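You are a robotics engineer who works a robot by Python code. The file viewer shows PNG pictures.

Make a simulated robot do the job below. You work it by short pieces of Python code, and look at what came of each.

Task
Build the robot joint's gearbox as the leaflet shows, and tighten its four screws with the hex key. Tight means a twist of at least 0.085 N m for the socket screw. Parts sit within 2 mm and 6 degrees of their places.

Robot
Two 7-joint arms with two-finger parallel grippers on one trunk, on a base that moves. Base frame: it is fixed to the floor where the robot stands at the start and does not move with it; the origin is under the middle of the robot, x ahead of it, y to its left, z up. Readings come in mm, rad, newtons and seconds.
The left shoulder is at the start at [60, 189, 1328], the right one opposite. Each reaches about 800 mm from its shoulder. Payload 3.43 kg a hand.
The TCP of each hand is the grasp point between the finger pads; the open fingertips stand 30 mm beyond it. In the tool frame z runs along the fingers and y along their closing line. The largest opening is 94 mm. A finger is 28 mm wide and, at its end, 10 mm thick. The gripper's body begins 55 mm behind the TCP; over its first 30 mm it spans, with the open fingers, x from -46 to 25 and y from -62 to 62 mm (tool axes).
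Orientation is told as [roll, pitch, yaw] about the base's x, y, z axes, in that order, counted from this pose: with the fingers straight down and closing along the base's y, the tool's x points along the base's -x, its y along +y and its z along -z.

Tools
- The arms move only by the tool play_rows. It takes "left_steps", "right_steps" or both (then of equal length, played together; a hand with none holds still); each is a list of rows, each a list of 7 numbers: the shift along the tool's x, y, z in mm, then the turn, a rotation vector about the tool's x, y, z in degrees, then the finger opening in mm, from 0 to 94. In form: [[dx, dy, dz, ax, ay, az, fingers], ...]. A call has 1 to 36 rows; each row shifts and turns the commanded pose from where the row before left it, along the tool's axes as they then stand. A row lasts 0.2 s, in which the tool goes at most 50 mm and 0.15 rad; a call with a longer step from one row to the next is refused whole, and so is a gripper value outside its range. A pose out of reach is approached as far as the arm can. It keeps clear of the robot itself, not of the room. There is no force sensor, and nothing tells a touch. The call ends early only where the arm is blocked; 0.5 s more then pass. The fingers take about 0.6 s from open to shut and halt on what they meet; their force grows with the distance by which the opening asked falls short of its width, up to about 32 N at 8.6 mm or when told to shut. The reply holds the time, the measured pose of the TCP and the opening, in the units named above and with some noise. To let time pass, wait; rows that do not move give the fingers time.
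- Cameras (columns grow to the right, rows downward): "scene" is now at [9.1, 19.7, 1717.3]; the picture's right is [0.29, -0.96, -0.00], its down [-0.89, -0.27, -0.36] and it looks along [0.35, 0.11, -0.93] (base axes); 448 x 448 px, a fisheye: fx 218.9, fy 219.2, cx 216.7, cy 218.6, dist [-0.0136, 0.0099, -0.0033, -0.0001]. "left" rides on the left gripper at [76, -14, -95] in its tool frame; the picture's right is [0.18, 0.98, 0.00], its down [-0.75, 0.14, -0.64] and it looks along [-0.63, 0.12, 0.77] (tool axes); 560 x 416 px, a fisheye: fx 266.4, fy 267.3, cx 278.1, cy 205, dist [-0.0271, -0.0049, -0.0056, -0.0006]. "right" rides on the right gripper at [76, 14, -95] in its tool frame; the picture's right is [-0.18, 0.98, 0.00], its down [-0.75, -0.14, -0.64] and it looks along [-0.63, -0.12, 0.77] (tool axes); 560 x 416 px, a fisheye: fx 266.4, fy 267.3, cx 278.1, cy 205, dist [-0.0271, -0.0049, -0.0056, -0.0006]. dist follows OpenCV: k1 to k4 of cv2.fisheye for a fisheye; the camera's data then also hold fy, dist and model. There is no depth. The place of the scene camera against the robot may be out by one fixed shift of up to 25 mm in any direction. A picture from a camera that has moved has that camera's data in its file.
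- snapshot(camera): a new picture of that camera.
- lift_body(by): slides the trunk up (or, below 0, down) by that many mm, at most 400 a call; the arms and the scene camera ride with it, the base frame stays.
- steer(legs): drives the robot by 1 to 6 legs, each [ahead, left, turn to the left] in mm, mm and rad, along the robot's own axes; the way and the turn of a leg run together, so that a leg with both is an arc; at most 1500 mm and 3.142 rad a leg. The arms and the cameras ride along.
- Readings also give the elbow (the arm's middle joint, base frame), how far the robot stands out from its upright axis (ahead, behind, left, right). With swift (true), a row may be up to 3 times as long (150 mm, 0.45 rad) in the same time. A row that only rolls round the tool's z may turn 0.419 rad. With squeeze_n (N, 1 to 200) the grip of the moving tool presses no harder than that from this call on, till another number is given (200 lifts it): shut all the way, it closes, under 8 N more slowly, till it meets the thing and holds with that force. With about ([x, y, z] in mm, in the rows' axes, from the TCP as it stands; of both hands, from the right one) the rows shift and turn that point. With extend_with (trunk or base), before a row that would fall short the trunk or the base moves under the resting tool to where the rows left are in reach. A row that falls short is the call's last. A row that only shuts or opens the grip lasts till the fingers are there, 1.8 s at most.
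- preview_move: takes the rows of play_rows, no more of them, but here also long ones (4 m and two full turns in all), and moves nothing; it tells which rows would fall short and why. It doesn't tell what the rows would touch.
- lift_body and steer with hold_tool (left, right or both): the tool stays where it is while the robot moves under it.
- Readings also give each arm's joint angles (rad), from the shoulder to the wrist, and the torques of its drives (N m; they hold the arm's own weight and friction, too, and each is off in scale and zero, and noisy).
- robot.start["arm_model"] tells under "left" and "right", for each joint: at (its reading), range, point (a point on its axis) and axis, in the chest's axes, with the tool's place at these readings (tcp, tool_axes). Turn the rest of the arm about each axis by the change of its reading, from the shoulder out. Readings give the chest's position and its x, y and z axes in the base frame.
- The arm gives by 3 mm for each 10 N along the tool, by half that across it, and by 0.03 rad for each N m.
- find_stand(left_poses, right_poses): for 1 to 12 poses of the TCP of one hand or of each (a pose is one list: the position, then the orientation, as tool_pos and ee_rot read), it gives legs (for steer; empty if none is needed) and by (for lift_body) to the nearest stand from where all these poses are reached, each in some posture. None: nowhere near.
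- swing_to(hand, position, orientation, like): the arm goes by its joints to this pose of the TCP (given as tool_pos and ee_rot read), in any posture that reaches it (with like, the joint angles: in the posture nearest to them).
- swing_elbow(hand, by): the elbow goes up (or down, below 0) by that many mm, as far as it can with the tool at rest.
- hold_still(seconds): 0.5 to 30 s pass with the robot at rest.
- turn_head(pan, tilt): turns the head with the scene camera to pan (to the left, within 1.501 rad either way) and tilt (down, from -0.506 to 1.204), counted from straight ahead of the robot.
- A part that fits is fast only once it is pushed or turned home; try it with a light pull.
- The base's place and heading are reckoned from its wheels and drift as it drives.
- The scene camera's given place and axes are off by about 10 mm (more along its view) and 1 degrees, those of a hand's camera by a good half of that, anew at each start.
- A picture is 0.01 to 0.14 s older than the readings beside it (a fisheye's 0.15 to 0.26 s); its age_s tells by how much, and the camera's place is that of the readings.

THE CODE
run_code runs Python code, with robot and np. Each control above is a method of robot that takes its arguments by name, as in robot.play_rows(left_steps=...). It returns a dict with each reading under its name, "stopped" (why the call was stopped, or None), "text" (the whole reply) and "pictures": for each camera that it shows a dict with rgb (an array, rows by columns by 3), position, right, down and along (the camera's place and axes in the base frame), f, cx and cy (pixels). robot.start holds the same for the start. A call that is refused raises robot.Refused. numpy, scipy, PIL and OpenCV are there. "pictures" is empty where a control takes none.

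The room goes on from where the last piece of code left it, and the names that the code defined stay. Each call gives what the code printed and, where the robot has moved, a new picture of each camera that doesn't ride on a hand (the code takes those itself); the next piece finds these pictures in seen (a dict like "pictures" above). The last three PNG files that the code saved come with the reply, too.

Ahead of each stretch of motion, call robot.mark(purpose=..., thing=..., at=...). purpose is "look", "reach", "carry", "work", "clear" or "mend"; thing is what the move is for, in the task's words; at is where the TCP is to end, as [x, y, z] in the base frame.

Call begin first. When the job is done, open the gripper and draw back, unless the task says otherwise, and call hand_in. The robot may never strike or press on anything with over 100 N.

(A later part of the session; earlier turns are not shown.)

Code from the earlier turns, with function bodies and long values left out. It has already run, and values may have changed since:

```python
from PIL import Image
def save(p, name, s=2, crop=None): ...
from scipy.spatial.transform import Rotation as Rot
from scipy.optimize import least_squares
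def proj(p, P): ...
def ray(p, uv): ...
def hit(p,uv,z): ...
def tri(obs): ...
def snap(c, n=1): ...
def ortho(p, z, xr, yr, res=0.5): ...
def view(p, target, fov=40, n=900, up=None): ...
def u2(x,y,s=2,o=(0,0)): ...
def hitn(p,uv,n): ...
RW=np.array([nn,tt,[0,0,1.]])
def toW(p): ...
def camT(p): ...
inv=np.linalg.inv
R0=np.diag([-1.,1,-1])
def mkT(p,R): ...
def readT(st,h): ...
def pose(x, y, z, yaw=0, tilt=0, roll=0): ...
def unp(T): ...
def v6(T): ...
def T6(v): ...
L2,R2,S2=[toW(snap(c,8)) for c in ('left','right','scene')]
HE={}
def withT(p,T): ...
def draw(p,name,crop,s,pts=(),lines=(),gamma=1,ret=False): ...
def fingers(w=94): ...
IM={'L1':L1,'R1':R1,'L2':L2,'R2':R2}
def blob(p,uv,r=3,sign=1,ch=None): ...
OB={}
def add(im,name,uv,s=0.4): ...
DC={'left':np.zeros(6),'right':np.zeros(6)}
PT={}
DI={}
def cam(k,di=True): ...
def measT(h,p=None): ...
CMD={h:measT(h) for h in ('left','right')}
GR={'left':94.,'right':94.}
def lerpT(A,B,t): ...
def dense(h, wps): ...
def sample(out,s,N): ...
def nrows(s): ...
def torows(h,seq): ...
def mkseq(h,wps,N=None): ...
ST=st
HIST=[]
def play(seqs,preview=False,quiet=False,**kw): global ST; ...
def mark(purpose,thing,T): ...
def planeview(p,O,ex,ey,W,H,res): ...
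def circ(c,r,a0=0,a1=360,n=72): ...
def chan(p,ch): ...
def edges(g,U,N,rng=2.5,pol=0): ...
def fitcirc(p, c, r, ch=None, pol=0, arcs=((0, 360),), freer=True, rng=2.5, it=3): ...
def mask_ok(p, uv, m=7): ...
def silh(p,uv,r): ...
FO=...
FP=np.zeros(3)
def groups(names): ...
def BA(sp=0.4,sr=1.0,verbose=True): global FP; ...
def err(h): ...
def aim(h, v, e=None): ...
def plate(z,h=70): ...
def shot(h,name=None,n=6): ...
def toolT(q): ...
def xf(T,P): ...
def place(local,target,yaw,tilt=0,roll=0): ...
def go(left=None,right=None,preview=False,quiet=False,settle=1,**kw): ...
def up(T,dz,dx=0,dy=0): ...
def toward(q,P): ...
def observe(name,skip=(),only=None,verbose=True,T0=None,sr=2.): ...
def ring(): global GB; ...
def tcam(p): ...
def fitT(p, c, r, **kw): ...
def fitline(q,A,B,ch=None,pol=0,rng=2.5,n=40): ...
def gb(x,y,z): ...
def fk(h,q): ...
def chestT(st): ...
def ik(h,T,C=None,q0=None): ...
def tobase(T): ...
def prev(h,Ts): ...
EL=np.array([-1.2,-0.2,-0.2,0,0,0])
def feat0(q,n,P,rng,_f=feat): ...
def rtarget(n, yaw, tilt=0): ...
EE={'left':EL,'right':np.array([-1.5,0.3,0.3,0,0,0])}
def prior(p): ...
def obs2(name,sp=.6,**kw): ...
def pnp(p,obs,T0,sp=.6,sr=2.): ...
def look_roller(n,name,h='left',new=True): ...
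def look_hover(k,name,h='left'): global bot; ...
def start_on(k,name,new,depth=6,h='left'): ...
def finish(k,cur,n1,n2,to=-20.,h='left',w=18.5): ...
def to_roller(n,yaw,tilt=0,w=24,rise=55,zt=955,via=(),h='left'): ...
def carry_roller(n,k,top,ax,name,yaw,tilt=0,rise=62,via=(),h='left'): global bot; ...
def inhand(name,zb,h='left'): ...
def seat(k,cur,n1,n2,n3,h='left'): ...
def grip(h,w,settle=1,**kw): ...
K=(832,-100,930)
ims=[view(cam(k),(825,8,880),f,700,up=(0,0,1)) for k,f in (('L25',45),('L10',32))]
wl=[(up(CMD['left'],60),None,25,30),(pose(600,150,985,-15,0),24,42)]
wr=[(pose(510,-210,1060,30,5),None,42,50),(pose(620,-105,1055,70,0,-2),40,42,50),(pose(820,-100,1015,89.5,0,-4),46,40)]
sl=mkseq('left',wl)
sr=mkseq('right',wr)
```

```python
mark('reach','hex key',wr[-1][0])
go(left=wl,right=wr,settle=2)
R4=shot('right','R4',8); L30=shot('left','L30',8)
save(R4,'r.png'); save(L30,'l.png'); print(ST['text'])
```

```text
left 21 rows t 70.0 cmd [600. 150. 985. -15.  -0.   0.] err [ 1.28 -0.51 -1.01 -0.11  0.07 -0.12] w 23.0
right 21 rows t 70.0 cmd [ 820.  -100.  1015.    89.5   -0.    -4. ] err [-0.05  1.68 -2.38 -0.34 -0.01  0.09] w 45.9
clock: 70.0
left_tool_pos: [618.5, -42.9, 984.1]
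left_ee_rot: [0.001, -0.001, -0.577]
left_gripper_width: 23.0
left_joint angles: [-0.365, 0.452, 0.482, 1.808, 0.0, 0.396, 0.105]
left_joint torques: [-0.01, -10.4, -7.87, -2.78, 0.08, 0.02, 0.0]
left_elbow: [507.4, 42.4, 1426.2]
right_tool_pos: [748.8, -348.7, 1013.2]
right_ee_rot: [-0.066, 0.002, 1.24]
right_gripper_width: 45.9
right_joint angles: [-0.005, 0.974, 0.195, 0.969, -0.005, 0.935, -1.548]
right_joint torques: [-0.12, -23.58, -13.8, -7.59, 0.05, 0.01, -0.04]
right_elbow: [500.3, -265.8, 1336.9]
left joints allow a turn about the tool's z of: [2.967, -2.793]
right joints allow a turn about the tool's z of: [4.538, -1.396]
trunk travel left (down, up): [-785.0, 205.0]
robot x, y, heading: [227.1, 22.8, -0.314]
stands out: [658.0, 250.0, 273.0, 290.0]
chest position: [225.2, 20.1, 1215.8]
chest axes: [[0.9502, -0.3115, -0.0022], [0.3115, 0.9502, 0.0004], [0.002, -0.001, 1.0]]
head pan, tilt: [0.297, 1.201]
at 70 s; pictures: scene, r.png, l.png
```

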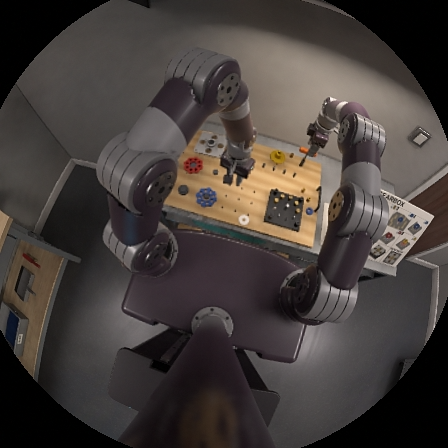

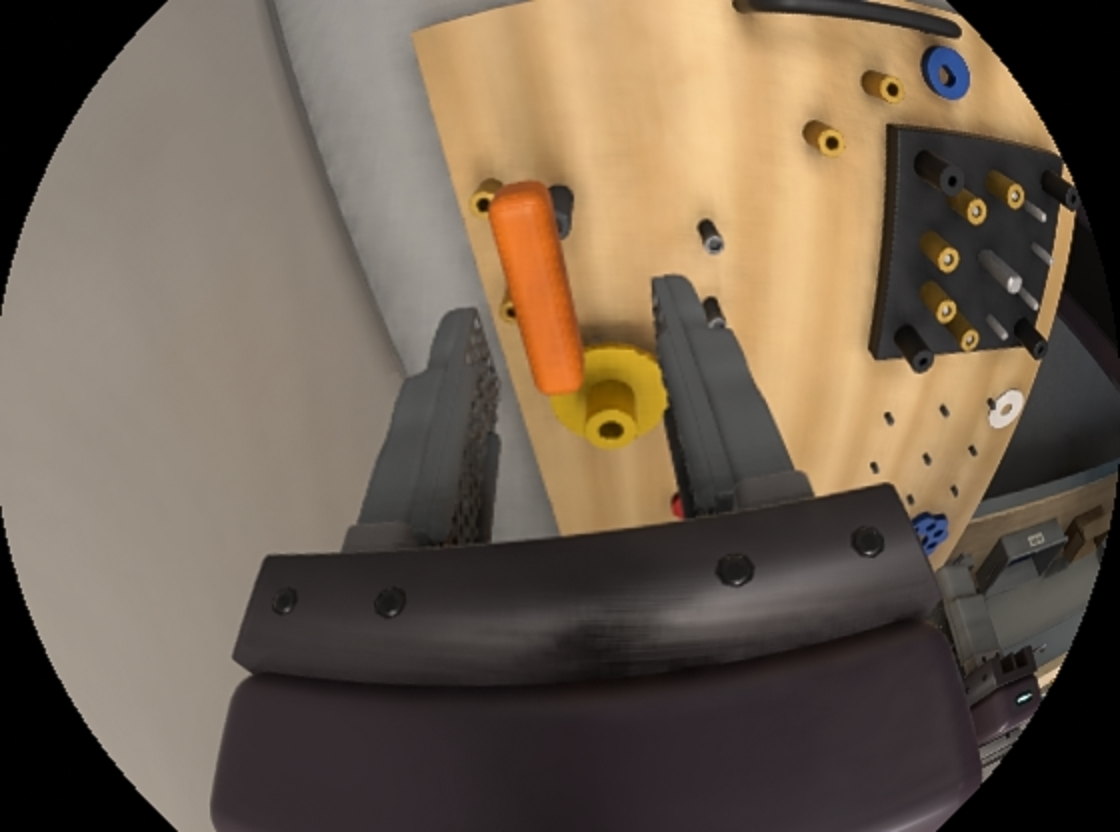

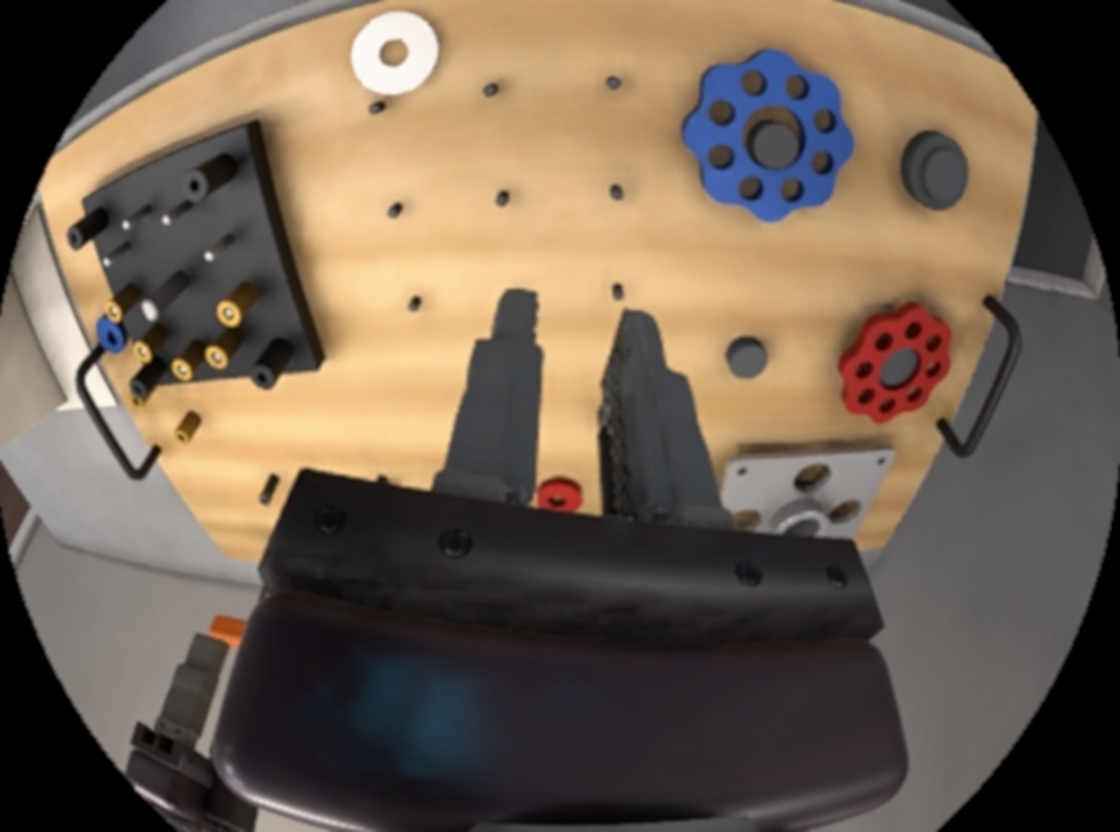

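```python
import time
from scipy.sparse import lil_matrix
EE['right'][:]=[-1,.5,-1,0,0,0]
obs2('R4',sr=3.); obs2('L30')
def BA(sp=0.6,sr=1.3,verbose=True,skipim=()):
    global FP
    names=sorted({n for _,n in OB}); names=[n for n in names if sum(1 for i,m in OB if m==n and i not in skipim)>=2]
    ims=sorted({i for i,n in OB if n in names and i not in skipim}); G=groups(names)
    for n in names:
        if n not in PT: PT[n]=tri([(cam(i),OB[(i,m)][0]) for i,m in OB if m==n])[0]
    x0=np.concatenate([DC['left'],DC['right']]+[DI.get(i,np.zeros(6)) for i in ims]+[PT[n] for n in names]+[FP])
    idx={i:[n for n in names if (i,n) in OB] for i in ims}; ni={n:j for j,n in enumerate(names)}
    pre={i:(np.array([ni[n] for n in idx[i]]),np.array([OB[(i,n)][0] for n in idx[i]]),np.array([OB[(i,n)][1] for n in idx[i]])) for i in ims}
    T2={i:(readT(IM[i]['st'],IM[i]['h'])@HE[IM[i]['h']] if 'st' in IM[i] else IM[i]['T']) for i in ims}
    mean={i:v6(inv(IM[i]['T'])@T2[i])/2 for i in ims}
    o=12+6*len(ims)
    def f(x,det=False):
        dc={'left':x[:6],'right':x[6:12]}; P=x[o:-3].reshape(-1,3); fp=x[-3:]; r=[]; D={}
        Td={h:T6(dc[h]) for h in dc}
        for j,i in enumerate(ims):
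            d=x[12+6*j:18+6*j]; p=IM[i]; q=withT(p,p['T']@Td[p['h']]@T6(d))
            a,uv,s=pre[i]; e=proj(q,P[a])-uv; D[i]=e
            r+=[(e/s[:,None]).ravel(),(d-mean[i])/np.array([sp]*3+[sr]*3)]
        r.append(fp/[1,.7,.5])
        for h in dc: r.append(dc[h]/np.array([4.,4,6]+[10.]*3))
        fe=[]
        for h,X,w,uv,s in FO:
            e=proj(withT(L2 if h=='left' else R2,HE[h]@Td[h]),(X[0]+np.sign(X[0])*fp[1],X[1]*(w/2+fp[0]),X[2]+fp[2]))-uv; r.append(e/s); fe.append(e)
        for g in G: r.append((P[g,2]-P[g,2].mean())/.15)
        return (D,fe) if det else np.concatenate(r)
    m=len(f(x0)); S=lil_matrix((m,len(x0)),dtype=int); k=0
    for j,i in enumerate(ims):
        for a in pre[i][0]:
            S[k:k+2,:12]=1; S[k:k+2,12+6*j:18+6*j]=1; S[k:k+2,o+3*a:o+3*a+3]=1; k+=2
        S[k:k+6,12+6*j:18+6*j]=1; k+=6
    n2=15+2*len(FO); S[k:k+n2,:12]=1; S[k:k+n2,-3:]=1; k+=n2
    for g in G:
        for a in g: S[k:k+len(g),o+3*a+2]=1
        k+=len(g)
    from scipy.optimize._numdiff import approx_derivative, group_columns
    S=S.tocsr(); gc=group_columns(S); x=x0.copy()
    for it in range(8):
        r=f(x); J=approx_derivative(f,x,method='2-point',abs_step=1e-4,f0=r,sparsity=(S,gc)).toarray(); w=(1+(r/2)**2)**-.25
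        H=(J*w[:,None]).T@(J*w[:,None]); x=x-np.linalg.solve(H+1e-6*np.eye(len(x)),J.T@(w*w*r))
    DC['left']=x[:6]; DC['right']=x[6:12]; FP=x[-3:]
    for j,i in enumerate(ims): DI[i]=x[12+6*j:18+6*j]
    for n,P in zip(names,x[o:-3].reshape(-1,3)): PT[n]=P
    if verbose:
        D,fe=f(x,True); print('DC',DC,FP,'\nsd',np.sqrt(np.diag(np.linalg.inv(H)))[:12]); print({i:round(float(np.sqrt((D[i]**2).mean())),2) for i in ims})
        print('fingers',np.array(fe).round(1).tolist())
# tool-to-reported-camera transform from all readings
HEold=dict(HE)
for h in HE:
    V=np.array([v6(inv(HE[h])@inv(readT(p['st'],h))@p['T']) for p in IM.values() if p['h']==h and 'st' in p]); print(h,len(V),V.mean(0),V.std(0))
t0=time.time(); BA(); ring(); print(time.time()-t0)
for n in PT:
    if not n.startswith(('pin','so')): print(n,PT[n],end='; ')
```

```text
R4 DI [ 0.16 -0.99 -1.24 -2.26  1.99 -1.61] {'pin5': [-0.2, -0.2], 'pin6': [0.0, -0.0], 'pin8': [-0.2, 0.1], 'rF': [0.1, -0.3], 'rG': [-0.1, 0.1], 'p01': [0.1, 0.2], 'p02': [0.1, 0.3], 'p10': [0.1, 0.1], 'p11': [0.0, -0.1], 'p20': [0.4, -0.1], 'p21': [0.3, -0.0], 'so1': [-0.1, 0.1], 'so2': [0.1, -0.0], 'so3': [0.1, 0.1]}
L30 DI [ 1.04 -1.17 -0.25 -2.97  0.44  0.05] {'pin5': [0.1, -0.1], 'pin6': [0.1, -0.0], 'pin7': [0.1, -0.1], 'pin8': [0.1, -0.0], 'rF': [-0.1, 0.2], 'rG': [-0.1, -0.2], 'p01': [0.3, 0.1], 'p02': [0.3, 0.0], 'p10': [0.1, -0.0], 'p11': [0.0, 0.1], 'p12': [0.2, 0.0], 'p20': [-0.1, 0.0], 'p22': [0.2, 0.0], 'bdh0': [0.0, 0.1], 'bdh1': [-0.1, -0.0], 'bdh2': [-0.2, -0.1], 'bdh3': [-0.2, -0.1], 'so0': [-0.1, 0.1], 'so2': [-0.1, 0.4], 'so3': [-0.2, 0.1]}
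left 31 [ 0.66 -0.73  0.29  0.59 -2.01  1.36] [0.9  0.83 0.82 1.3  1.26 1.43]
right 2 [-0.14  0.16 -0.15 -2.09  1.1  -2.96] [0.55 0.63 1.79 0.28 1.29 0.32]
DC {'left': array([ -2.15,  -0.15, -11.38,  -0.41,  -8.13, -16.45]), 'right': array([-3.67, -0.35, -3.19, -8.64,  0.39, -0.6 ])} [ 0.73 -0.26  0.1 ] 
sd [0.19 0.44 0.81 1.11 0.8  0.85 0.29 0.48 0.9  1.62 1.59 1.31]
{'L1': 0.2, 'L10': 0.12, 'L11': 0.07, 'L12': 0.19, 'L13': 0.08, 'L14': 0.1, 'L15': 0.1, 'L16': 0.07, 'L16g': 0.14, 'L17': 0.12, 'L18': 0.13, 'L19': 0.11, 'L2': 0.17, 'L20': 0.16, 'L21': 0.19, 'L21g': 0.09, 'L22': 0.11, 'L23': 0.09, 'L24': 0.17, 'L26': 0.15, 'L27': 0.12, 'L28': 0.2, 'L29': 0.16, 'L3': 0.08, 'L30': 0.08, 'L4': 0.11, 'L5': 0.15, 'L6': 0.1, 'L7': 0.11, 'L8': 0.1, 'L9': 0.12, 'R1': 0.14, 'R2': 0.17, 'R4': 0.11}
fingers [[0.5, 0.8], [0.3, -0.6], [-0.4, 0.1], [0.3, 2.1], [-1.0, 0.6], [-0.1, 0.7], [0.5, 0.7], [-0.8, 0.9], [0.3, -0.2], [-0.3, 0.0], [-0.5, -0.4], [-0.2, -0.4], [0.2, 0.1], [-0.5, -0.0]]
ring [592.73 -58.45  -0.32  45.93 892.93  73.42 898.52] dev 0.2
0.8584210872650146
bc_fr [ 878.1  -198.23  857.71]; bc_nl [485.38 421.31 857.7 ]; bc_nr [ 482.7  -196.41  857.7 ]; rA [642.21 268.8  877.85]; rB [740.65 186.5  877.84]; rC [820.64 144.5  877.92]; rD [726.22  74.56 877.84]; rE [696.61  -0.96 877.81]; rF [ 701.95 -121.23  877.85]; rG [ 667.73 -149.11  877.87]; spacer [509.85  82.27 859.45]; p01 [533.86 121.94 860.37]; p02 [534.15 171.96 860.35]; p10 [583.46  71.61 860.37]; p11 [583.76 121.64 860.33]; p12 [584.02 171.69 860.35]; p20 [633.4   71.32 860.36]; p21 [633.69 121.33 860.38]; p22 [633.93 171.3  860.36]; bdh0 [566.38 217.11 862.72]; bdh1 [580.47 231.8  862.55]; bdh2 [579.95 252.1  862.76]; bdh3 [565.31 266.02 863.22]; shaft [592.93 -57.73 905.6 ];
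at 70 s; pictures: none, as the robot has not moved
```

```python
ZR=877.2
from scipy.spatial import ConvexHull
def hullpts(q,P,step=1.5):
    U=proj(q,P); h=ConvexHull(U).vertices; out=[]
    for a,b in zip(h,np.roll(h,-1)):
        L=np.linalg.norm(U[b]-U[a]); out.append((a,b,L))
    tot=np.cumsum([o[2] for o in out]); res=[]
    for s in np.arange(0.5,tot[-1],step):
        j=np.searchsorted(tot,s); a,b,L=out[j]; res.append((a,b,1-(tot[j]-s)/L))
    res=np.array(res); a=res[:,0].astype(int); b=res[:,1].astype(int); t=res[:,2:]
    X=P[a]*(1-t)+P[b]*t; d=P[b]-P[a]; u=proj(q,X); tg=proj(q,X+1e-3*d)-u; N=np.stack([tg[:,1],-tg[:,0]],-1); N/=np.linalg.norm(N,axis=1)[:,None]
    N*=np.sign(((u-U.mean(0))*N).sum(1))[:,None]
    return a,b,t,u,N
def fithull(views,model,x0,sig,ch,pol,keep=None,rngs=(4,2.5,1.5,1.5),m=1):
    x=np.array(x0,float); x0=x.copy(); sig=np.array(sig,float)
    for rng in rngs:
        D=[]
        for q in views:
            P=model(x); a,b,t,u,N=hullpts(q,P); ok=np.array([mask_ok(q,v,m) for v in u])
            if keep: ok&=keep(q,P[a]*(1-t)+P[b]*t,u,N)
            if ok.sum()<3: continue
            s,w=edges(chan(q,ch),u,N,rng,pol); w=np.clip(w/(np.percentile(w[ok],70)+1e-9),0,1)*ok; D.append((q,a,b,t,u+s[:,None]*N,N,w))
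        def f(x):
            P=model(x); return np.concatenate([((proj(q,P[a]*(1-t)+P[b]*t)-Q)*N).sum(1)*w/.5 for q,a,b,t,Q,N,w in D]+[(x-x0)/sig])
        s=least_squares(f,x,loss='soft_l1',f_scale=.7); x=s.x
    return x,float(np.sqrt(np.mean(s.fun**2))*.5)
def hullline(q,P): U=proj(q,P); h=ConvexHull(U).vertices; h=np.r_[h,h[0]]; return np.concatenate([np.linspace(P[a],P[b],5) for a,b in zip(h[:-1],h[1:])])
sph=np.array([[np.cos(a)*np.cos(b),np.sin(a)*np.cos(b),np.sin(b)] for a in np.radians(np.arange(0,360,22.5)) for b in np.radians(np.arange(-67.5,68,22.5))]+[[0,0,1],[0,0,-1]])
cor=np.array([[a,b,c] for a in(-1,1) for b in(-1,1) for c in(-1,1)],float)
def box(x):
    P=(cor[:,None,:]*(x[6:9]/2-x[9])+sph[None]*x[9]).reshape(-1,3)
    return Rot.from_euler('xyz',x[3:6],degrees=True).apply(P)+x[:3]
vs=[cam(k) for k in ('R4','L15','R1','L3')]
KX,e=fithull(vs,box,[832.5,-100,956,0,0,0,16,70,20,4],[5,5,5,2,2,5,4,6,4,2],(1,-1.2,0),-1); print(KX,e)
def cyl(x,z0=None): return np.r_[circ(x[:3],x[3],0,350,36),circ([x[0],x[1],x[4]],x[3],0,350,36)]
TU,e=fithull([cam(k) for k in ('L15','L25','L3','R1','L4')],cyl,[832.5,-100,892,6,855.3],[3,3,3,2,.5],(1,0,0),1); print('tube',TU,e)
ims=[]
for k in ('R4','L15','L3'):
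    q=cam(k); u=proj(q,[832,-100,915]).astype(int); ims.append(draw(q,'',(u[0]-55,u[1]-65,u[0]+55,u[1]+75),5,lines=[hullline(q,box(KX)),hullline(q,cyl(TU))],ret=True))
Image.fromarray(np.hstack(ims)).save('v.png')
for n,d in {'rI':{'R4':(483,203),'L25':(56/754*1120,294/560*832),'L3':(78,476),'R1':(678,457)},'rH':{'R4':(509,311),'R1':(731,450)}}.items():
    for im,uv in d.items():
        c,r,e=fitcirc(cam(im),hit(cam(im),u2(*uv),877.85),3,(.5,.5,0),1,freer=False,rng=2); print(n,im,c,round(e,2))
```

```text
[832.32 -99.8  955.83  -0.1    0.21  -0.41  17.28  72.7   22.26   5.42] 0.22901325310128476
tube [ 833.03 -100.77  895.31    6.86  856.32] 0.2217704836402412
rI R4 [ 864.68 -110.17  877.85] 0.33
rI L25 [ 864.08 -110.56  877.85] 0.12
rI L3 [ 852.89 -102.5   877.85] 0.21
rI R1 [ 863.02 -110.07  877.85] 0.17
rH R4 [865.06 -51.48 877.85] 0.27
rH R1 [863.44 -51.94 877.85] 0.09
at 70 s; pictures: v.png
```

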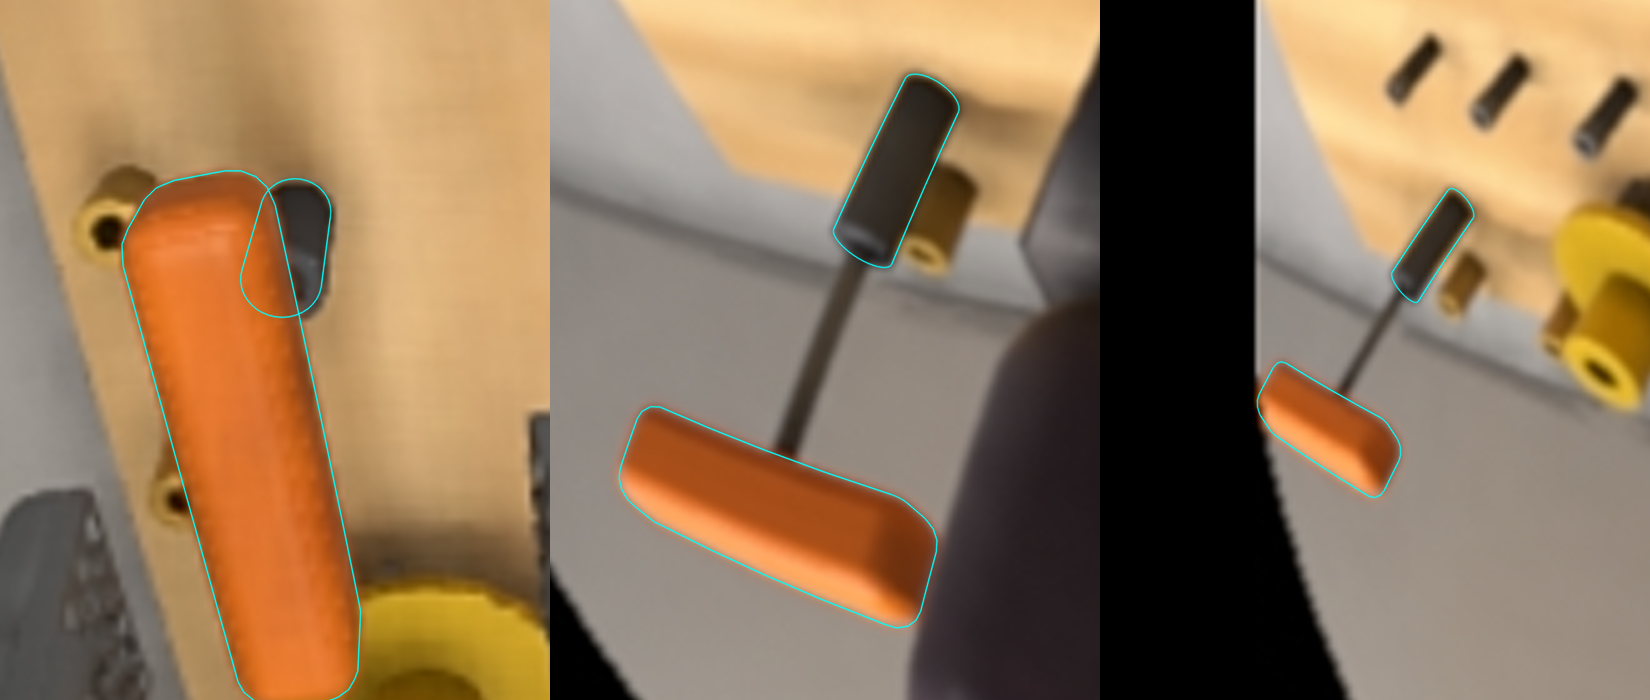

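```python
PT['rI']=np.array([864.5,-110.3,877.85]); PT['rH']=np.array([864.7,-51.6,877.85])
ER=unp(toolT(cam('R4')))-unp(CMD['right']); print(ER); EE['right']=ER.copy()
Tk=aim('right',unp(place(np.array([0,0,-10.]),[829.8,-99.9,955.8],89.6,0,-2.2)),ER); print(unp(Tk))
go(right=[(aim('right',[827,-99.9,985,89.6,0,-3],ER),44,18,12),(Tk,30,16)],settle=2)
R5=shot('right','R5',8); q=obs2('R5',sr=3.); print(unp(toolT(q))-unp(CMD['right']),xf(inv(toolT(q)),KX[:3]),ST['right_joint angles'])
draw(q,'r.png',(0,0,560,416),2,lines=[hullline(q,box(KX)),hullline(q,cyl(TU))])
```

```text
[-0.29  0.71 -2.03 -0.33 -0.05  0.18]
[ 830.47 -100.62  947.84   89.93    0.05   -2.38]
right 8 rows t 72.0 cmd [ 830.47 -100.62  947.84   89.93    0.05   -2.38] err [ 0.42  0.65 -0.81 -0.16  0.18 -0.08] w 29.6
R5 DI [ 0.11  0.22  1.2   1.33 -0.12  2.49] {'pin5': [-0.2, 0.2], 'rF': [0.0, 0.0], 'rG': [-0.1, 0.1], 'p01': [0.1, -0.2], 'p02': [0.2, 0.0], 'p10': [0.2, -0.2], 'p11': [0.2, -0.2], 'p12': [-0.0, -0.4], 'p20': [0.3, 0.1], 'so1': [-0.1, 0.0], 'so2': [0.0, 0.2], 'rI': [-0.1, -0.2]}
[ 0.52  1.48 -1.66 -0.27  0.12  0.02] [ 0.63 -1.73 -9.59] [-0.003, 1.19, 0.162, 0.812, 0.002, 0.934, -1.562]
at 72 s; pictures: scene, r.png
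```

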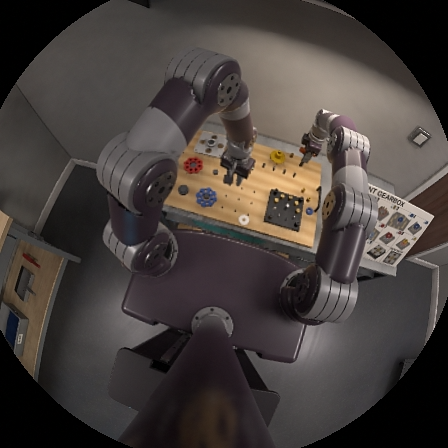

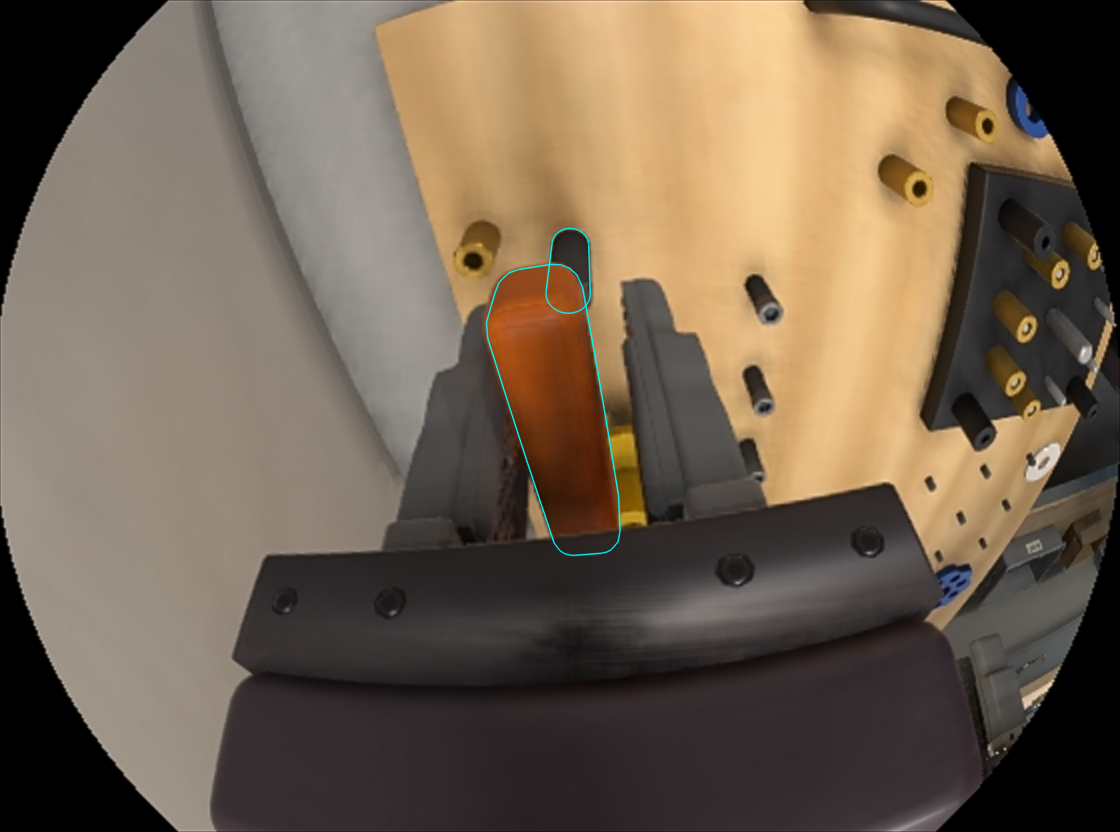

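```python
def tl(T,x=0,y=0,z=0): return T@mkT([x,y,z],np.eye(3))
T=tl(CMD['right'],0.6,0,0)
play({'right':[(T,GR['right']),(T,0),(T,0)]},quiet=True,squeeze_n=12); print(ST['right_gripper_width'],ST['right_joint torques'])
R6=shot('right','R6',8); q=obs2('R6',sr=3.,verbose=False); print(unp(toolT(q))-unp(CMD['right']))
KEYHOME=(CMD['right'].copy(),toolT(q))
def boxT(x): return box(np.r_[x,KX[6],KX[7],KX[8],KX[9]])
kt,e=fithull([tcam(R6)],boxT,[0,0,-9.6,0,0,90],[2,2,.3,3,.5,3],(1,-1.2,0),-1,m=-1); print(kt,e)
assert 15<ST['right_gripper_width']<20
mark('carry','hex key, lifted out of the way of the rollers',tl(CMD['right'],z=-50))
go(right=[(tl(CMD['right'],z=-48),None,12)],settle=1)
R7=shot('right','R7',8); print(ST['right_gripper_width'],ST['right_joint torques'])
ims=[draw(tcam(p),'',(220,90,340,280),5,lines=[hullline(tcam(p),boxT(kt)),np.linspace([0,0,2],[0,0,90],20)],gamma=.7,ret=True) for p in (R6,R7)]
Image.fromarray(np.hstack(ims)).save('r.png')
```

```text
22.2 [-0.53, -24.9, -14.35, -8.08, 0.21, -0.16, -0.09]
[ 0.15  0.99 -0.65 -0.05  0.15  0.35]
[ 0.99  0.06 -8.86  4.9  -1.36 91.19] 0.2572936753416859
Traceback (most recent call last):
  File "code45", line 9, in <module>
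    assert 15<ST['right_gripper_width']<20
           ^^^^^^^^^^^^^^^^^^^^^^^^^^^^^^^
AssertionError
at 74 s; pictures: scene
```

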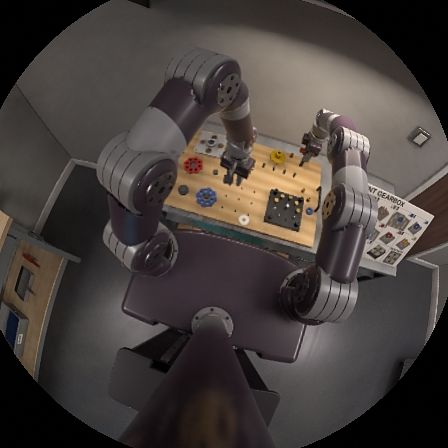

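```python
draw(tcam(R6),'r.png',(200,100,370,290),6,lines=[hullline(tcam(R6),boxT(kt))]+fingers(22.2),gamma=.55)
L31=shot('left','L31',8); S4=toW(snap('scene',8))
Image.fromarray(np.hstack([view(cam('L31'),(830,-100,950),25,600,up=(0,0,1)),view(S4,(830,-100,950),14,600)])).save('v.png')
```

```text
at 74 s; pictures: r.png, v.png
```

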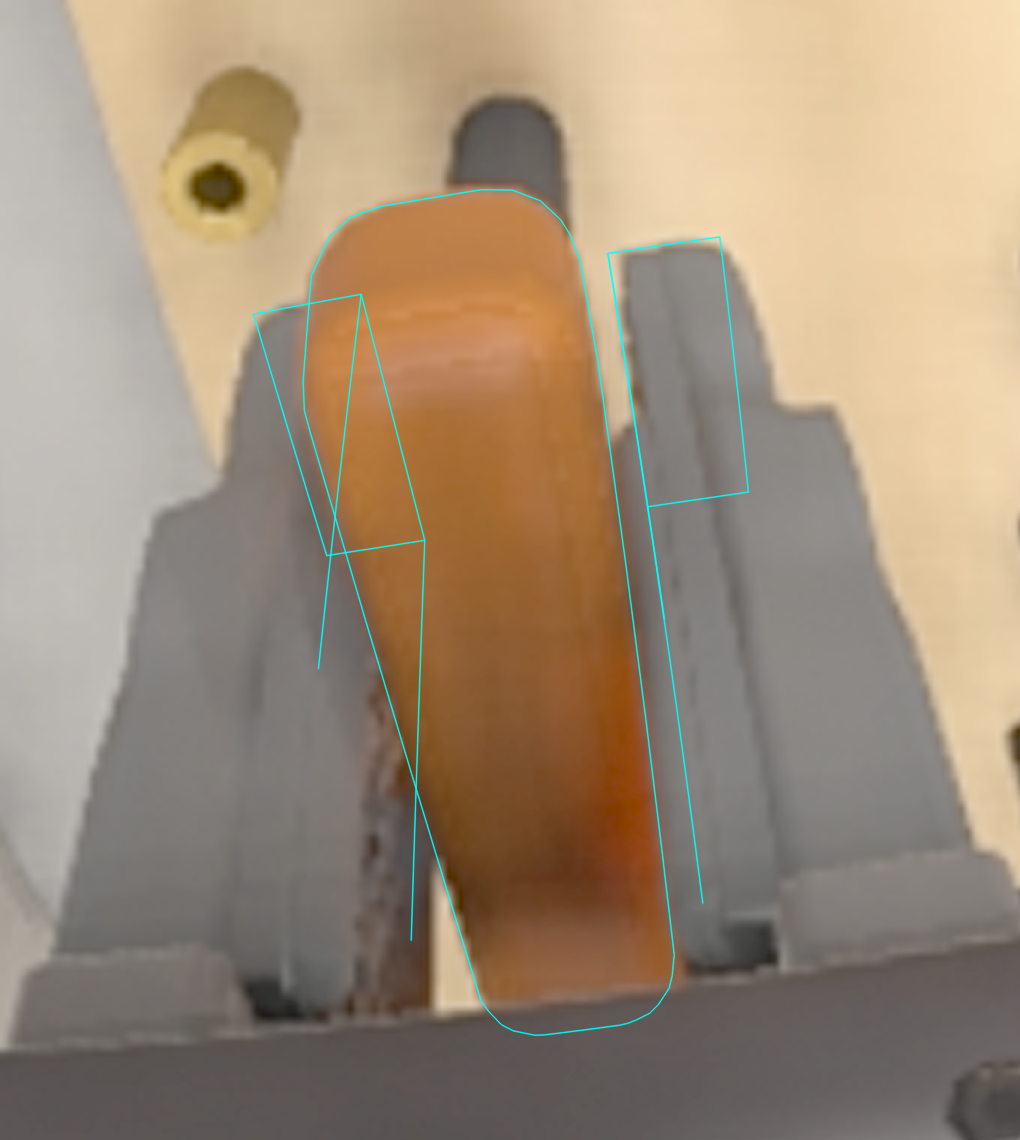

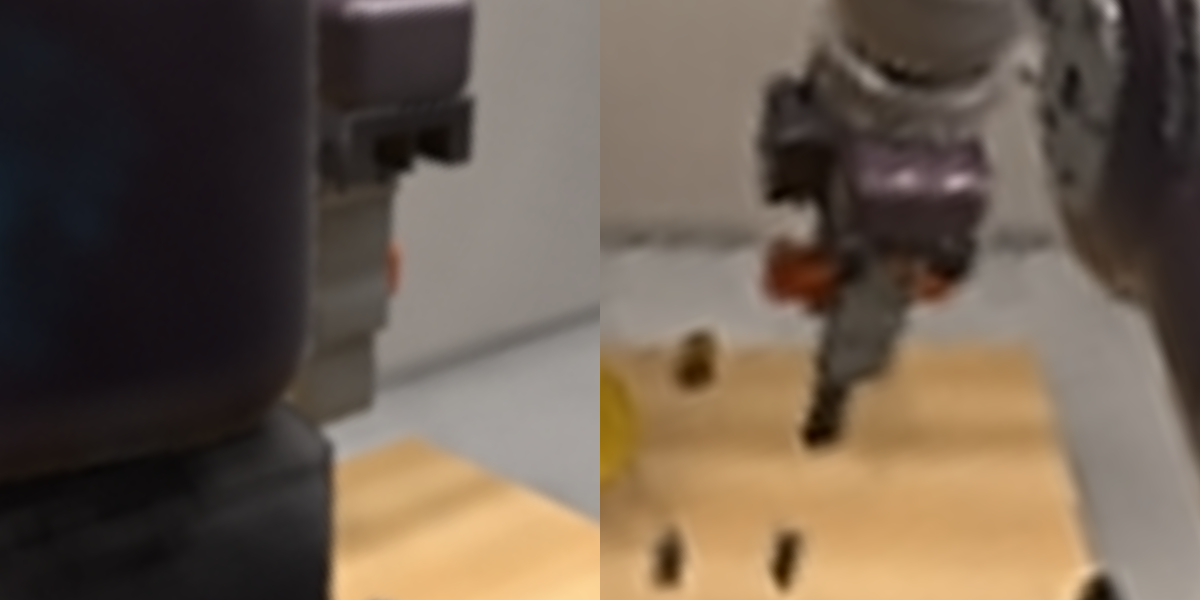

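```python
mark('carry','hex key, lifted out of the way of the rollers',tl(CMD['right'],z=-48))
go(right=[(tl(CMD['right'],z=-48),None,12)],settle=1,squeeze_n=20)
R7=shot('right','R7',8); print(ST['right_gripper_width'],ST['right_joint torques'])
kt2,e=fithull([tcam(R7)],boxT,kt,[2,2,.3,3,.5,3],(1,-1.2,0),-1,m=-1); print(kt2,e)
ims=[draw(tcam(p),'',(230,90,330,230),7,lines=[hullline(tcam(p),boxT(kt)),np.linspace([0,0,2],[0,0,90],20)],gamma=.7,ret=True) for p in (R6,R7)]
Image.fromarray(np.hstack(ims)).save('r.png')
```

```text
right 7 rows t 75.6 cmd [ 828.48 -101.25  995.8    89.93    0.05   -2.38] err [-2.59  0.46 -1.76  0.    0.22  0.08] w 21.7
21.7 [-0.21, -23.91, -14.34, -8.06, 0.09, 0.09, -0.06]
[ 0.91 -0.14 -8.1   6.1  -1.74 91.41] 0.24150194316783521
at 76 s; pictures: scene, r.png
```

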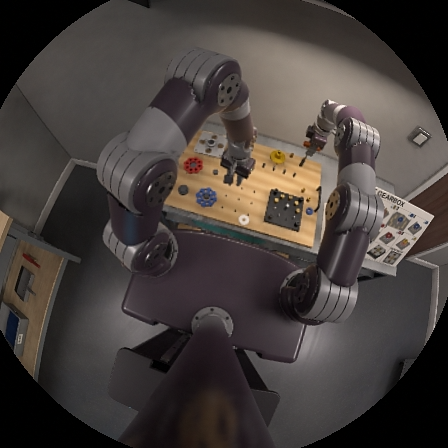

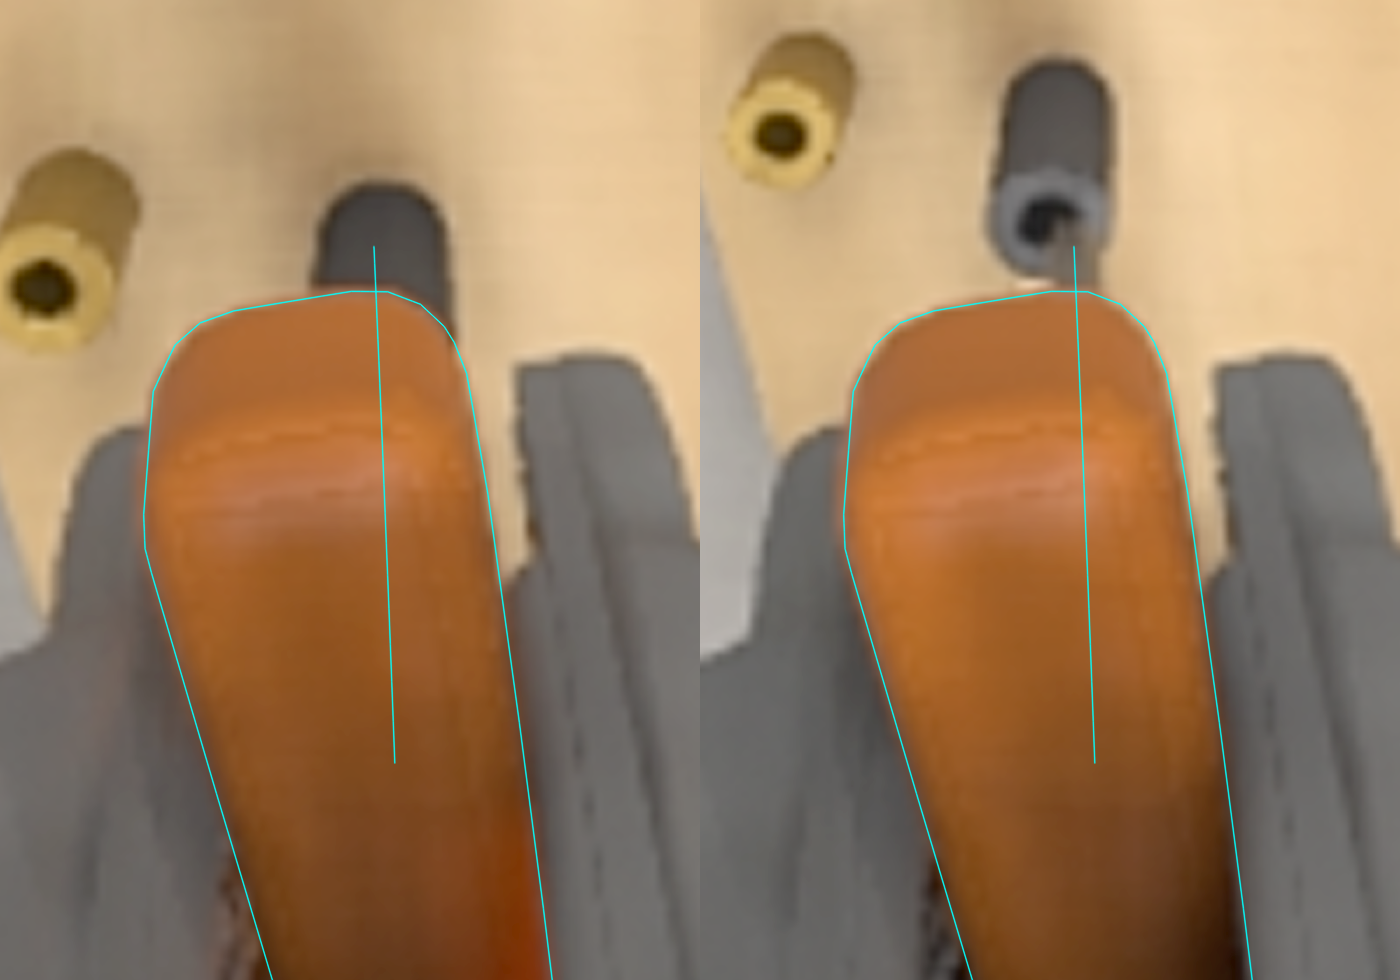

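```python
for sh in (150,170,190):
    C=up(chestT(ST),0,0,-sh); out=[]
    for T in (rtarget('rI',-20,15),up(rtarget('rI',-20,15),45,-12,4),rtarget('rH',-15,12),pose(825,8,912,-10,0),pose(801,298,895,20,0),pose(801,298,950,20,0)):
        q,e=ik('left',T,C,[0,1.3,.1,.8,0,.8,0]); out.append((np.linalg.norm(e[:3]).round(1),q[[3,5]].round(2).tolist()))
    print(sh,out)
wr=[(up(CMD['right'],45,-25),None,25,25),(pose(640,-110,1060,90,0,0),None,40,50),(pose(505,-170,1060,90,0,0),None,40)]
go(right=wr,preview=True);
```

```text
150 [(np.float64(4.2), [0.38, 0.95]), (np.float64(0.0), [0.66, 0.81]), (np.float64(0.0), [0.49, 0.91]), (np.float64(9.2), [0.92, 0.95]), (np.float64(0.0), [0.8, 0.95]), (np.float64(5.1), [1.04, 0.95])]
170 [(np.float64(0.0), [0.46, 0.88]), (np.float64(0.0), [0.73, 0.76]), (np.float64(0.0), [0.57, 0.85]), (np.float64(5.8), [0.92, 0.95]), (np.float64(4.8), [0.87, 0.95]), (np.float64(10.6), [1.04, 0.95])]
190 [(np.float64(0.0), [0.56, 0.8]), (np.float64(0.0), [0.79, 0.72]), (np.float64(0.0), [0.63, 0.81]), (np.float64(3.0), [0.93, 0.95]), (np.float64(11.1), [0.87, 0.95]), (np.float64(16.7), [1.03, 0.95])]
13 rows: every row is in reach
at 76 s; pictures: scene
```

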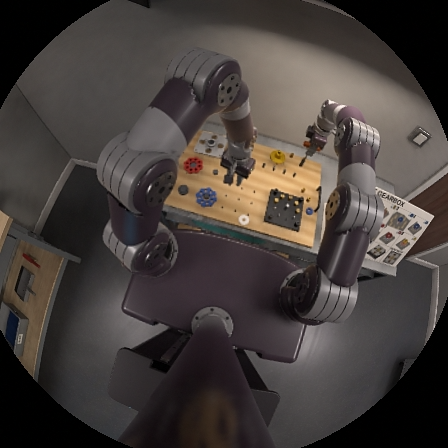

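```python
mark('carry','hex key, kept ready at the side',wr[-1][0])
go(right=wr,settle=0,squeeze_n=200)
PRE=(ST,dict(CMD))
mark('reach','next roller',[600,-25,985])
ST=robot.steer(legs=[[0,-175,0]]); HIST.append(ST); print(ST['text'])
L32=shot('left','L32',8); R8=shot('right','R8',8)
for h in CMD: print(h,unp(measT(h))-unp(CMD[h]),unp(readT(ST,h))-unp(CMD[h]))
save(L32,'l.png'); save(R8,'r.png')
```

```text
right 12 rows t 78.3 cmd [ 505. -170. 1060.   90.   -0.    0.] err [-1.95  1.27  0.42 -0.01  0.    0.1 ] w 21.3
clock: 80.2
left_tool_pos: [560.8, -212.7, 984.2]
left_ee_rot: [-0.002, -0.001, -0.579]
left_gripper_width: 23.0
left_joint angles: [-0.363, 0.459, 0.48, 1.801, 0.002, 0.4, 0.103]
left_joint torques: [0.46, -10.61, -7.72, -2.5, 0.03, -0.02, 0.01]
left_elbow: [455.4, -123.4, 1427.6]
right_tool_pos: [370.9, -485.3, 1060.8]
right_ee_rot: [0.003, 0.0, 1.251]
right_gripper_width: 21.3
right_joint angles: [0.278, -0.03, 0.532, 2.206, -0.007, 0.433, -1.841]
right_joint torques: [-0.31, -9.06, -8.81, -4.66, 0.12, 0.11, -0.07]
right_elbow: [252.6, -401.5, 1497.1]
trunk travel left (down, up): [-788.0, 202.0]
robot x, y, heading: [166.2, -142.3, -0.314]
stands out: [446.0, 249.0, 271.0, 363.0]
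chest position: [169.5, -148.1, 1216.8]
chest axes: [[0.9498, -0.3129, -0.0013], [0.3129, 0.9498, 0.0018], [0.0006, -0.0021, 1.0]]
head pan, tilt: [0.297, 1.201]
left [   0.08 -176.6    -2.1    -0.3     0.11    0.08] [  -0.92 -178.99   -0.8    -0.17    0.06   -0.11]
right [  -2.66 -177.85    0.94   -0.17    0.01    0.05] [  -2.29 -176.93    0.8    -0.32    0.      0.17]
at 80 s; pictures: scene, l.png, r.png
```

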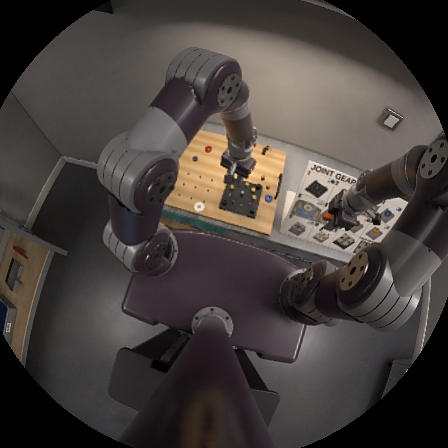

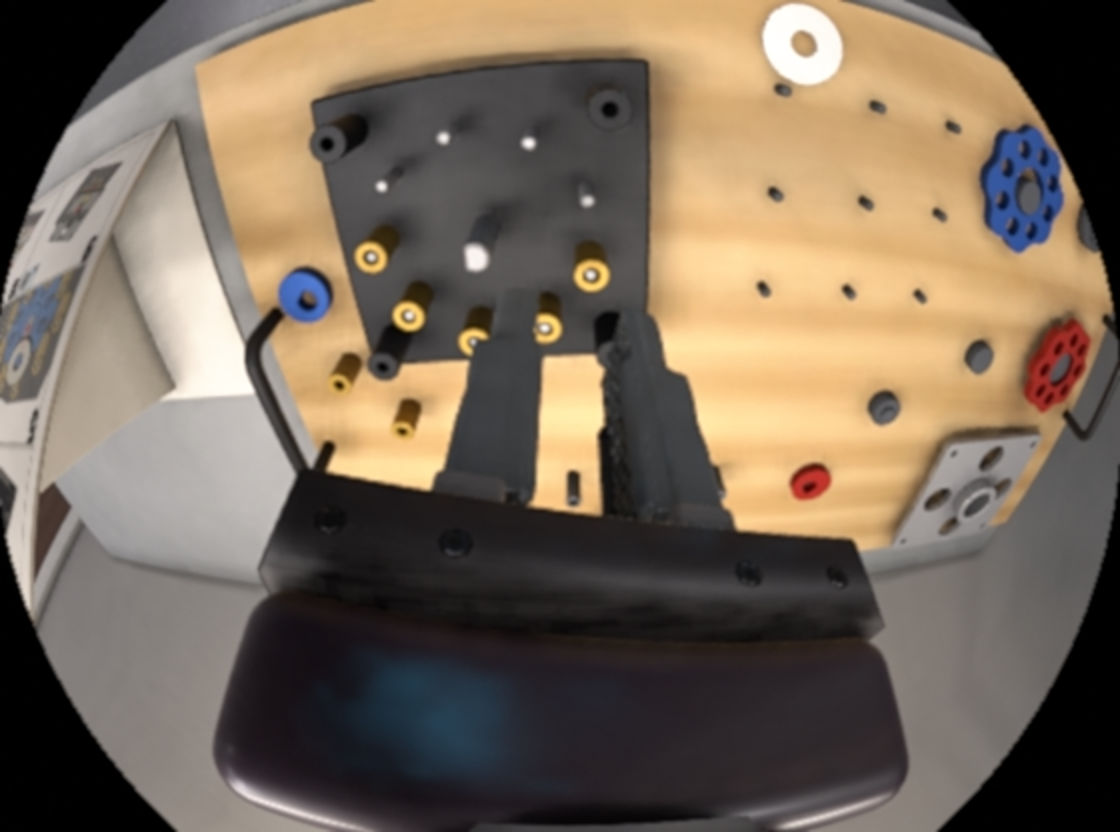

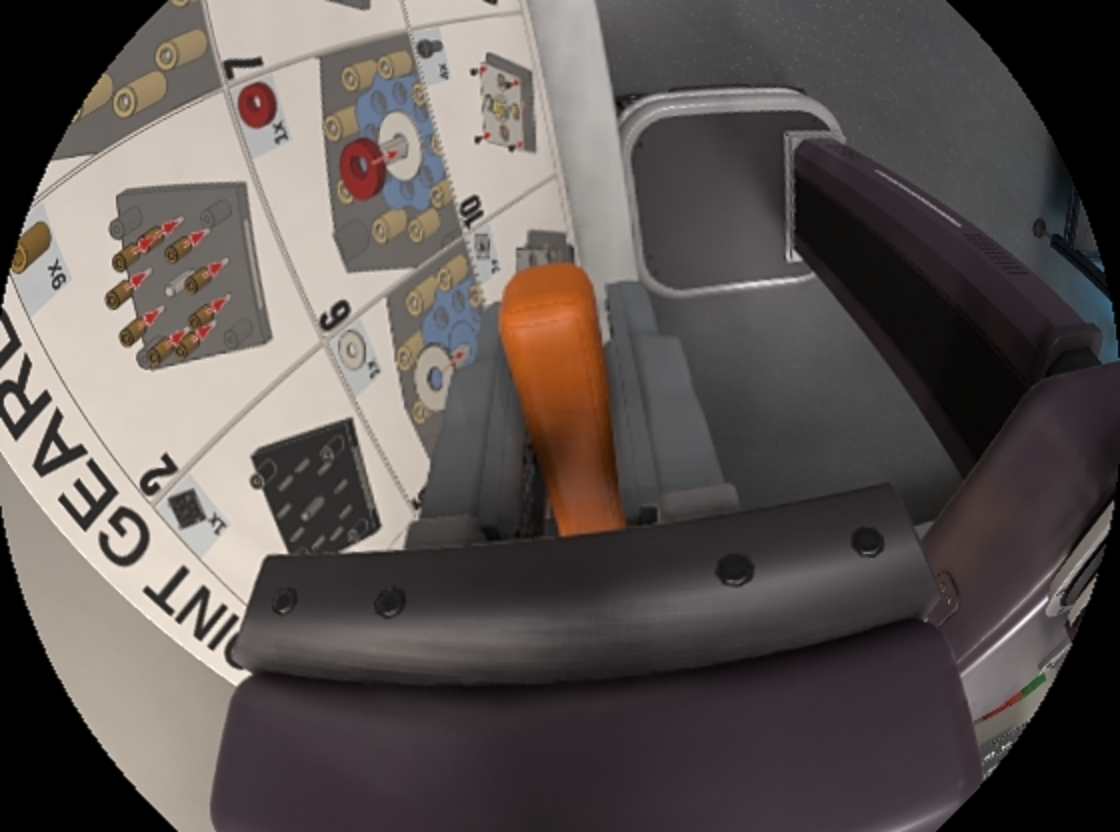

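```python
p=IM['L32']=L32; T0=p['T']@T6(DC['left']); q=withT(p,T0)
man={'pin5':(587,200),'pin6':(529,143),'pin7':(443,137),'pin8':(382,186),'so0':(326,143),'so3':(609,109),'so1':(382,366),'rF':(402,430),'rG':(339,385),'p22':(920,296),'p10':(775,194)}
T,res=pnp(p,{n:(u2(*uv),.7) for n,uv in man.items()},T0,sp=10,sr=5)
q=observe('L32',T0=T); Tt=toolT(q); print(unp(Tt),unp(measT('left',p)),unp(readT(ST,'left')))
```

```text
L32 DI [ 4.04  0.95  0.08 -0.5   0.04 -5.66] {'pin5': [0.2, 0.0], 'pin6': [0.1, 0.2], 'pin7': [0.0, -0.2], 'pin8': [-0.0, -0.0], 'rF': [0.2, 0.0], 'rG': [0.0, -0.1], 'p01': [-0.0, -0.0], 'p02': [0.0, 0.1], 'p10': [-0.1, -0.1], 'p11': [0.1, 0.1], 'p12': [-0.0, -0.0], 'p20': [-0.1, -0.1], 'p21': [-0.0, -0.0], 'p22': [-0.0, -0.1], 'so0': [-0.0, -0.1], 'so1': [-0.1, 0.1], 'so3': [-0.2, 0.0]}
[601.18 -22.63 983.42 -15.05   0.17  -0.12] [600.08 -26.6  982.9  -15.3    0.11   0.08] [599.08 -28.99 984.2  -15.17   0.06  -0.11]
at 80 s; pictures: none, as the robot has not moved
```

```python
a=unp(toolT(cam('L30'))); b=unp(Tt); print(a,b,a-unp(CMD['left']))
dy=(b-a)[3]; Rz=Rot.from_euler('z',dy*.5,degrees=True).as_matrix(); D=mkT(np.r_[(b[:3]-Rz@a[:3])[:2],0],Rz)
for h in CMD: CMD[h]=D@CMD[h]
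ODO=mkT([1.3,4.9,0],np.eye(3))
def toW(p):
    q=dict(p)
    for k in ('position','right','down','along'): q[k]=ODO[:3,:3]@RW@np.asarray(p[k],float)
    q['position']=q['position']+ODO[:3,3]; return q
def readT(st,h):
    return st.get('odo',np.eye(4))@mkT(RW@np.array(st[h+'_tool_pos']), RW@Rot.from_euler('xyz',st[h+'_ee_rot']).as_matrix()@R0)
def chestT(st):
    A=RW@np.array(st['chest axes']).T; U,_,Vt=np.linalg.svd(A); return ODO@mkT(RW@np.array(st['chest position']),U@Vt)
def shot(h,name=None,n=6):
    ST['odo']=ODO.copy()
    p=toW(snap(h,n)); p['h']=h; p['T']=camT(p); p['w']=ST[h+'_gripper_width']; p['st']=ST; p['cmd']=CMD[h].copy()
    if name: IM[name]=p
    return p
def mark(purpose,thing,T):
    P=T[:3,3] if np.ndim(T)==2 else np.array(T,float)
    robot.mark(purpose=purpose,thing=thing,at=[round(float(x),1) for x in RW.T@xf(inv(ODO),P)])
L32=shot('left','L32',8); EL[:]=unp(Tt)-unp(CMD['left']); EL[3:]=0; print(EL,{h:unp(CMD[h]) for h in CMD}); obs2('L32',verbose=False)
T=aim('left',unp(rtarget('rI',-18,15)),EL); B=up(T,52,-6,2)
wl=[(B,24,40)]; print(unp(T))
play({'left':mkseq('left',wl)+[(T,24)]},preview=True)
```

```text
[601.19 150.48 983.83 -15.08   0.06  -0.03] [601.18 -22.63 983.42 -15.05   0.17  -0.12] [ 1.19  0.48 -1.17 -0.08  0.06 -0.03]
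[ 1.19  0.48 -1.58  0.    0.    0.  ] {'left': array([599.99, -23.12, 985.  , -14.99,  -0.  ,   0.  ]), 'right': array([ 505.07, -343.14, 1060.  ,   90.01,   -0.  ,    0.  ])}
[ 858.88 -109.35  896.17  -18.     15.      0.  ]
10 rows: every row is in reach
at 80 s; pictures: scene
```

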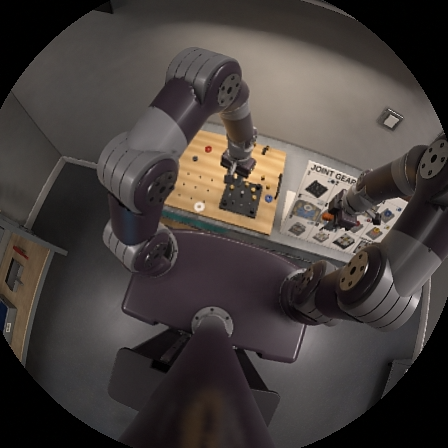

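```python
def rtarget(n,yaw,tilt=0,x=0):
    P=PT[n].copy(); P[2]=ZR
    return place(np.array([x,0,18.]),P,yaw,tilt)
T=aim('left',unp(rtarget('rI',-18,15,3)),EL); B=up(T,52,-5,2)
play({'left':mkseq('left',[(B,24,40,20),(T,24,14)])},preview=True)
mark('reach','next roller',T)
go(left=[(B,24,40)],settle=1)
p=shot('left','L33',8); q=obs2('L33',skip=('rI',)); print(unp(toolT(q))-unp(CMD['left']))
c,r,e=fitcirc(q,PT['rI'],3.1,(.5,.5,0),1,rng=4); print(c,r,e)
draw(q,'l.png',(140,40,440,260),4,lines=[circ(PT['rI'],6.65),hullline(q,cyl(TU)),circ(PT['rH'],6.65)])
```

```text
12 rows: every row is in reach
left 10 rows t 82.4 cmd [ 856.63 -108.24  948.95  -18.     15.     -0.  ] err [ 1.02  2.67 -1.45 -0.25 -0.52  0.07] w 23.0
L33 DI [-1.27  0.04  0.32 -2.39 -0.9   0.05] {'p02': [0.2, 0.1]}
[ 1.31  1.24 -1.26 -0.28 -0.38  0.06]
[ 863.53 -110.54  877.85] 4.642365833050753 0.28959849713152586
at 82 s; pictures: scene, l.png
```

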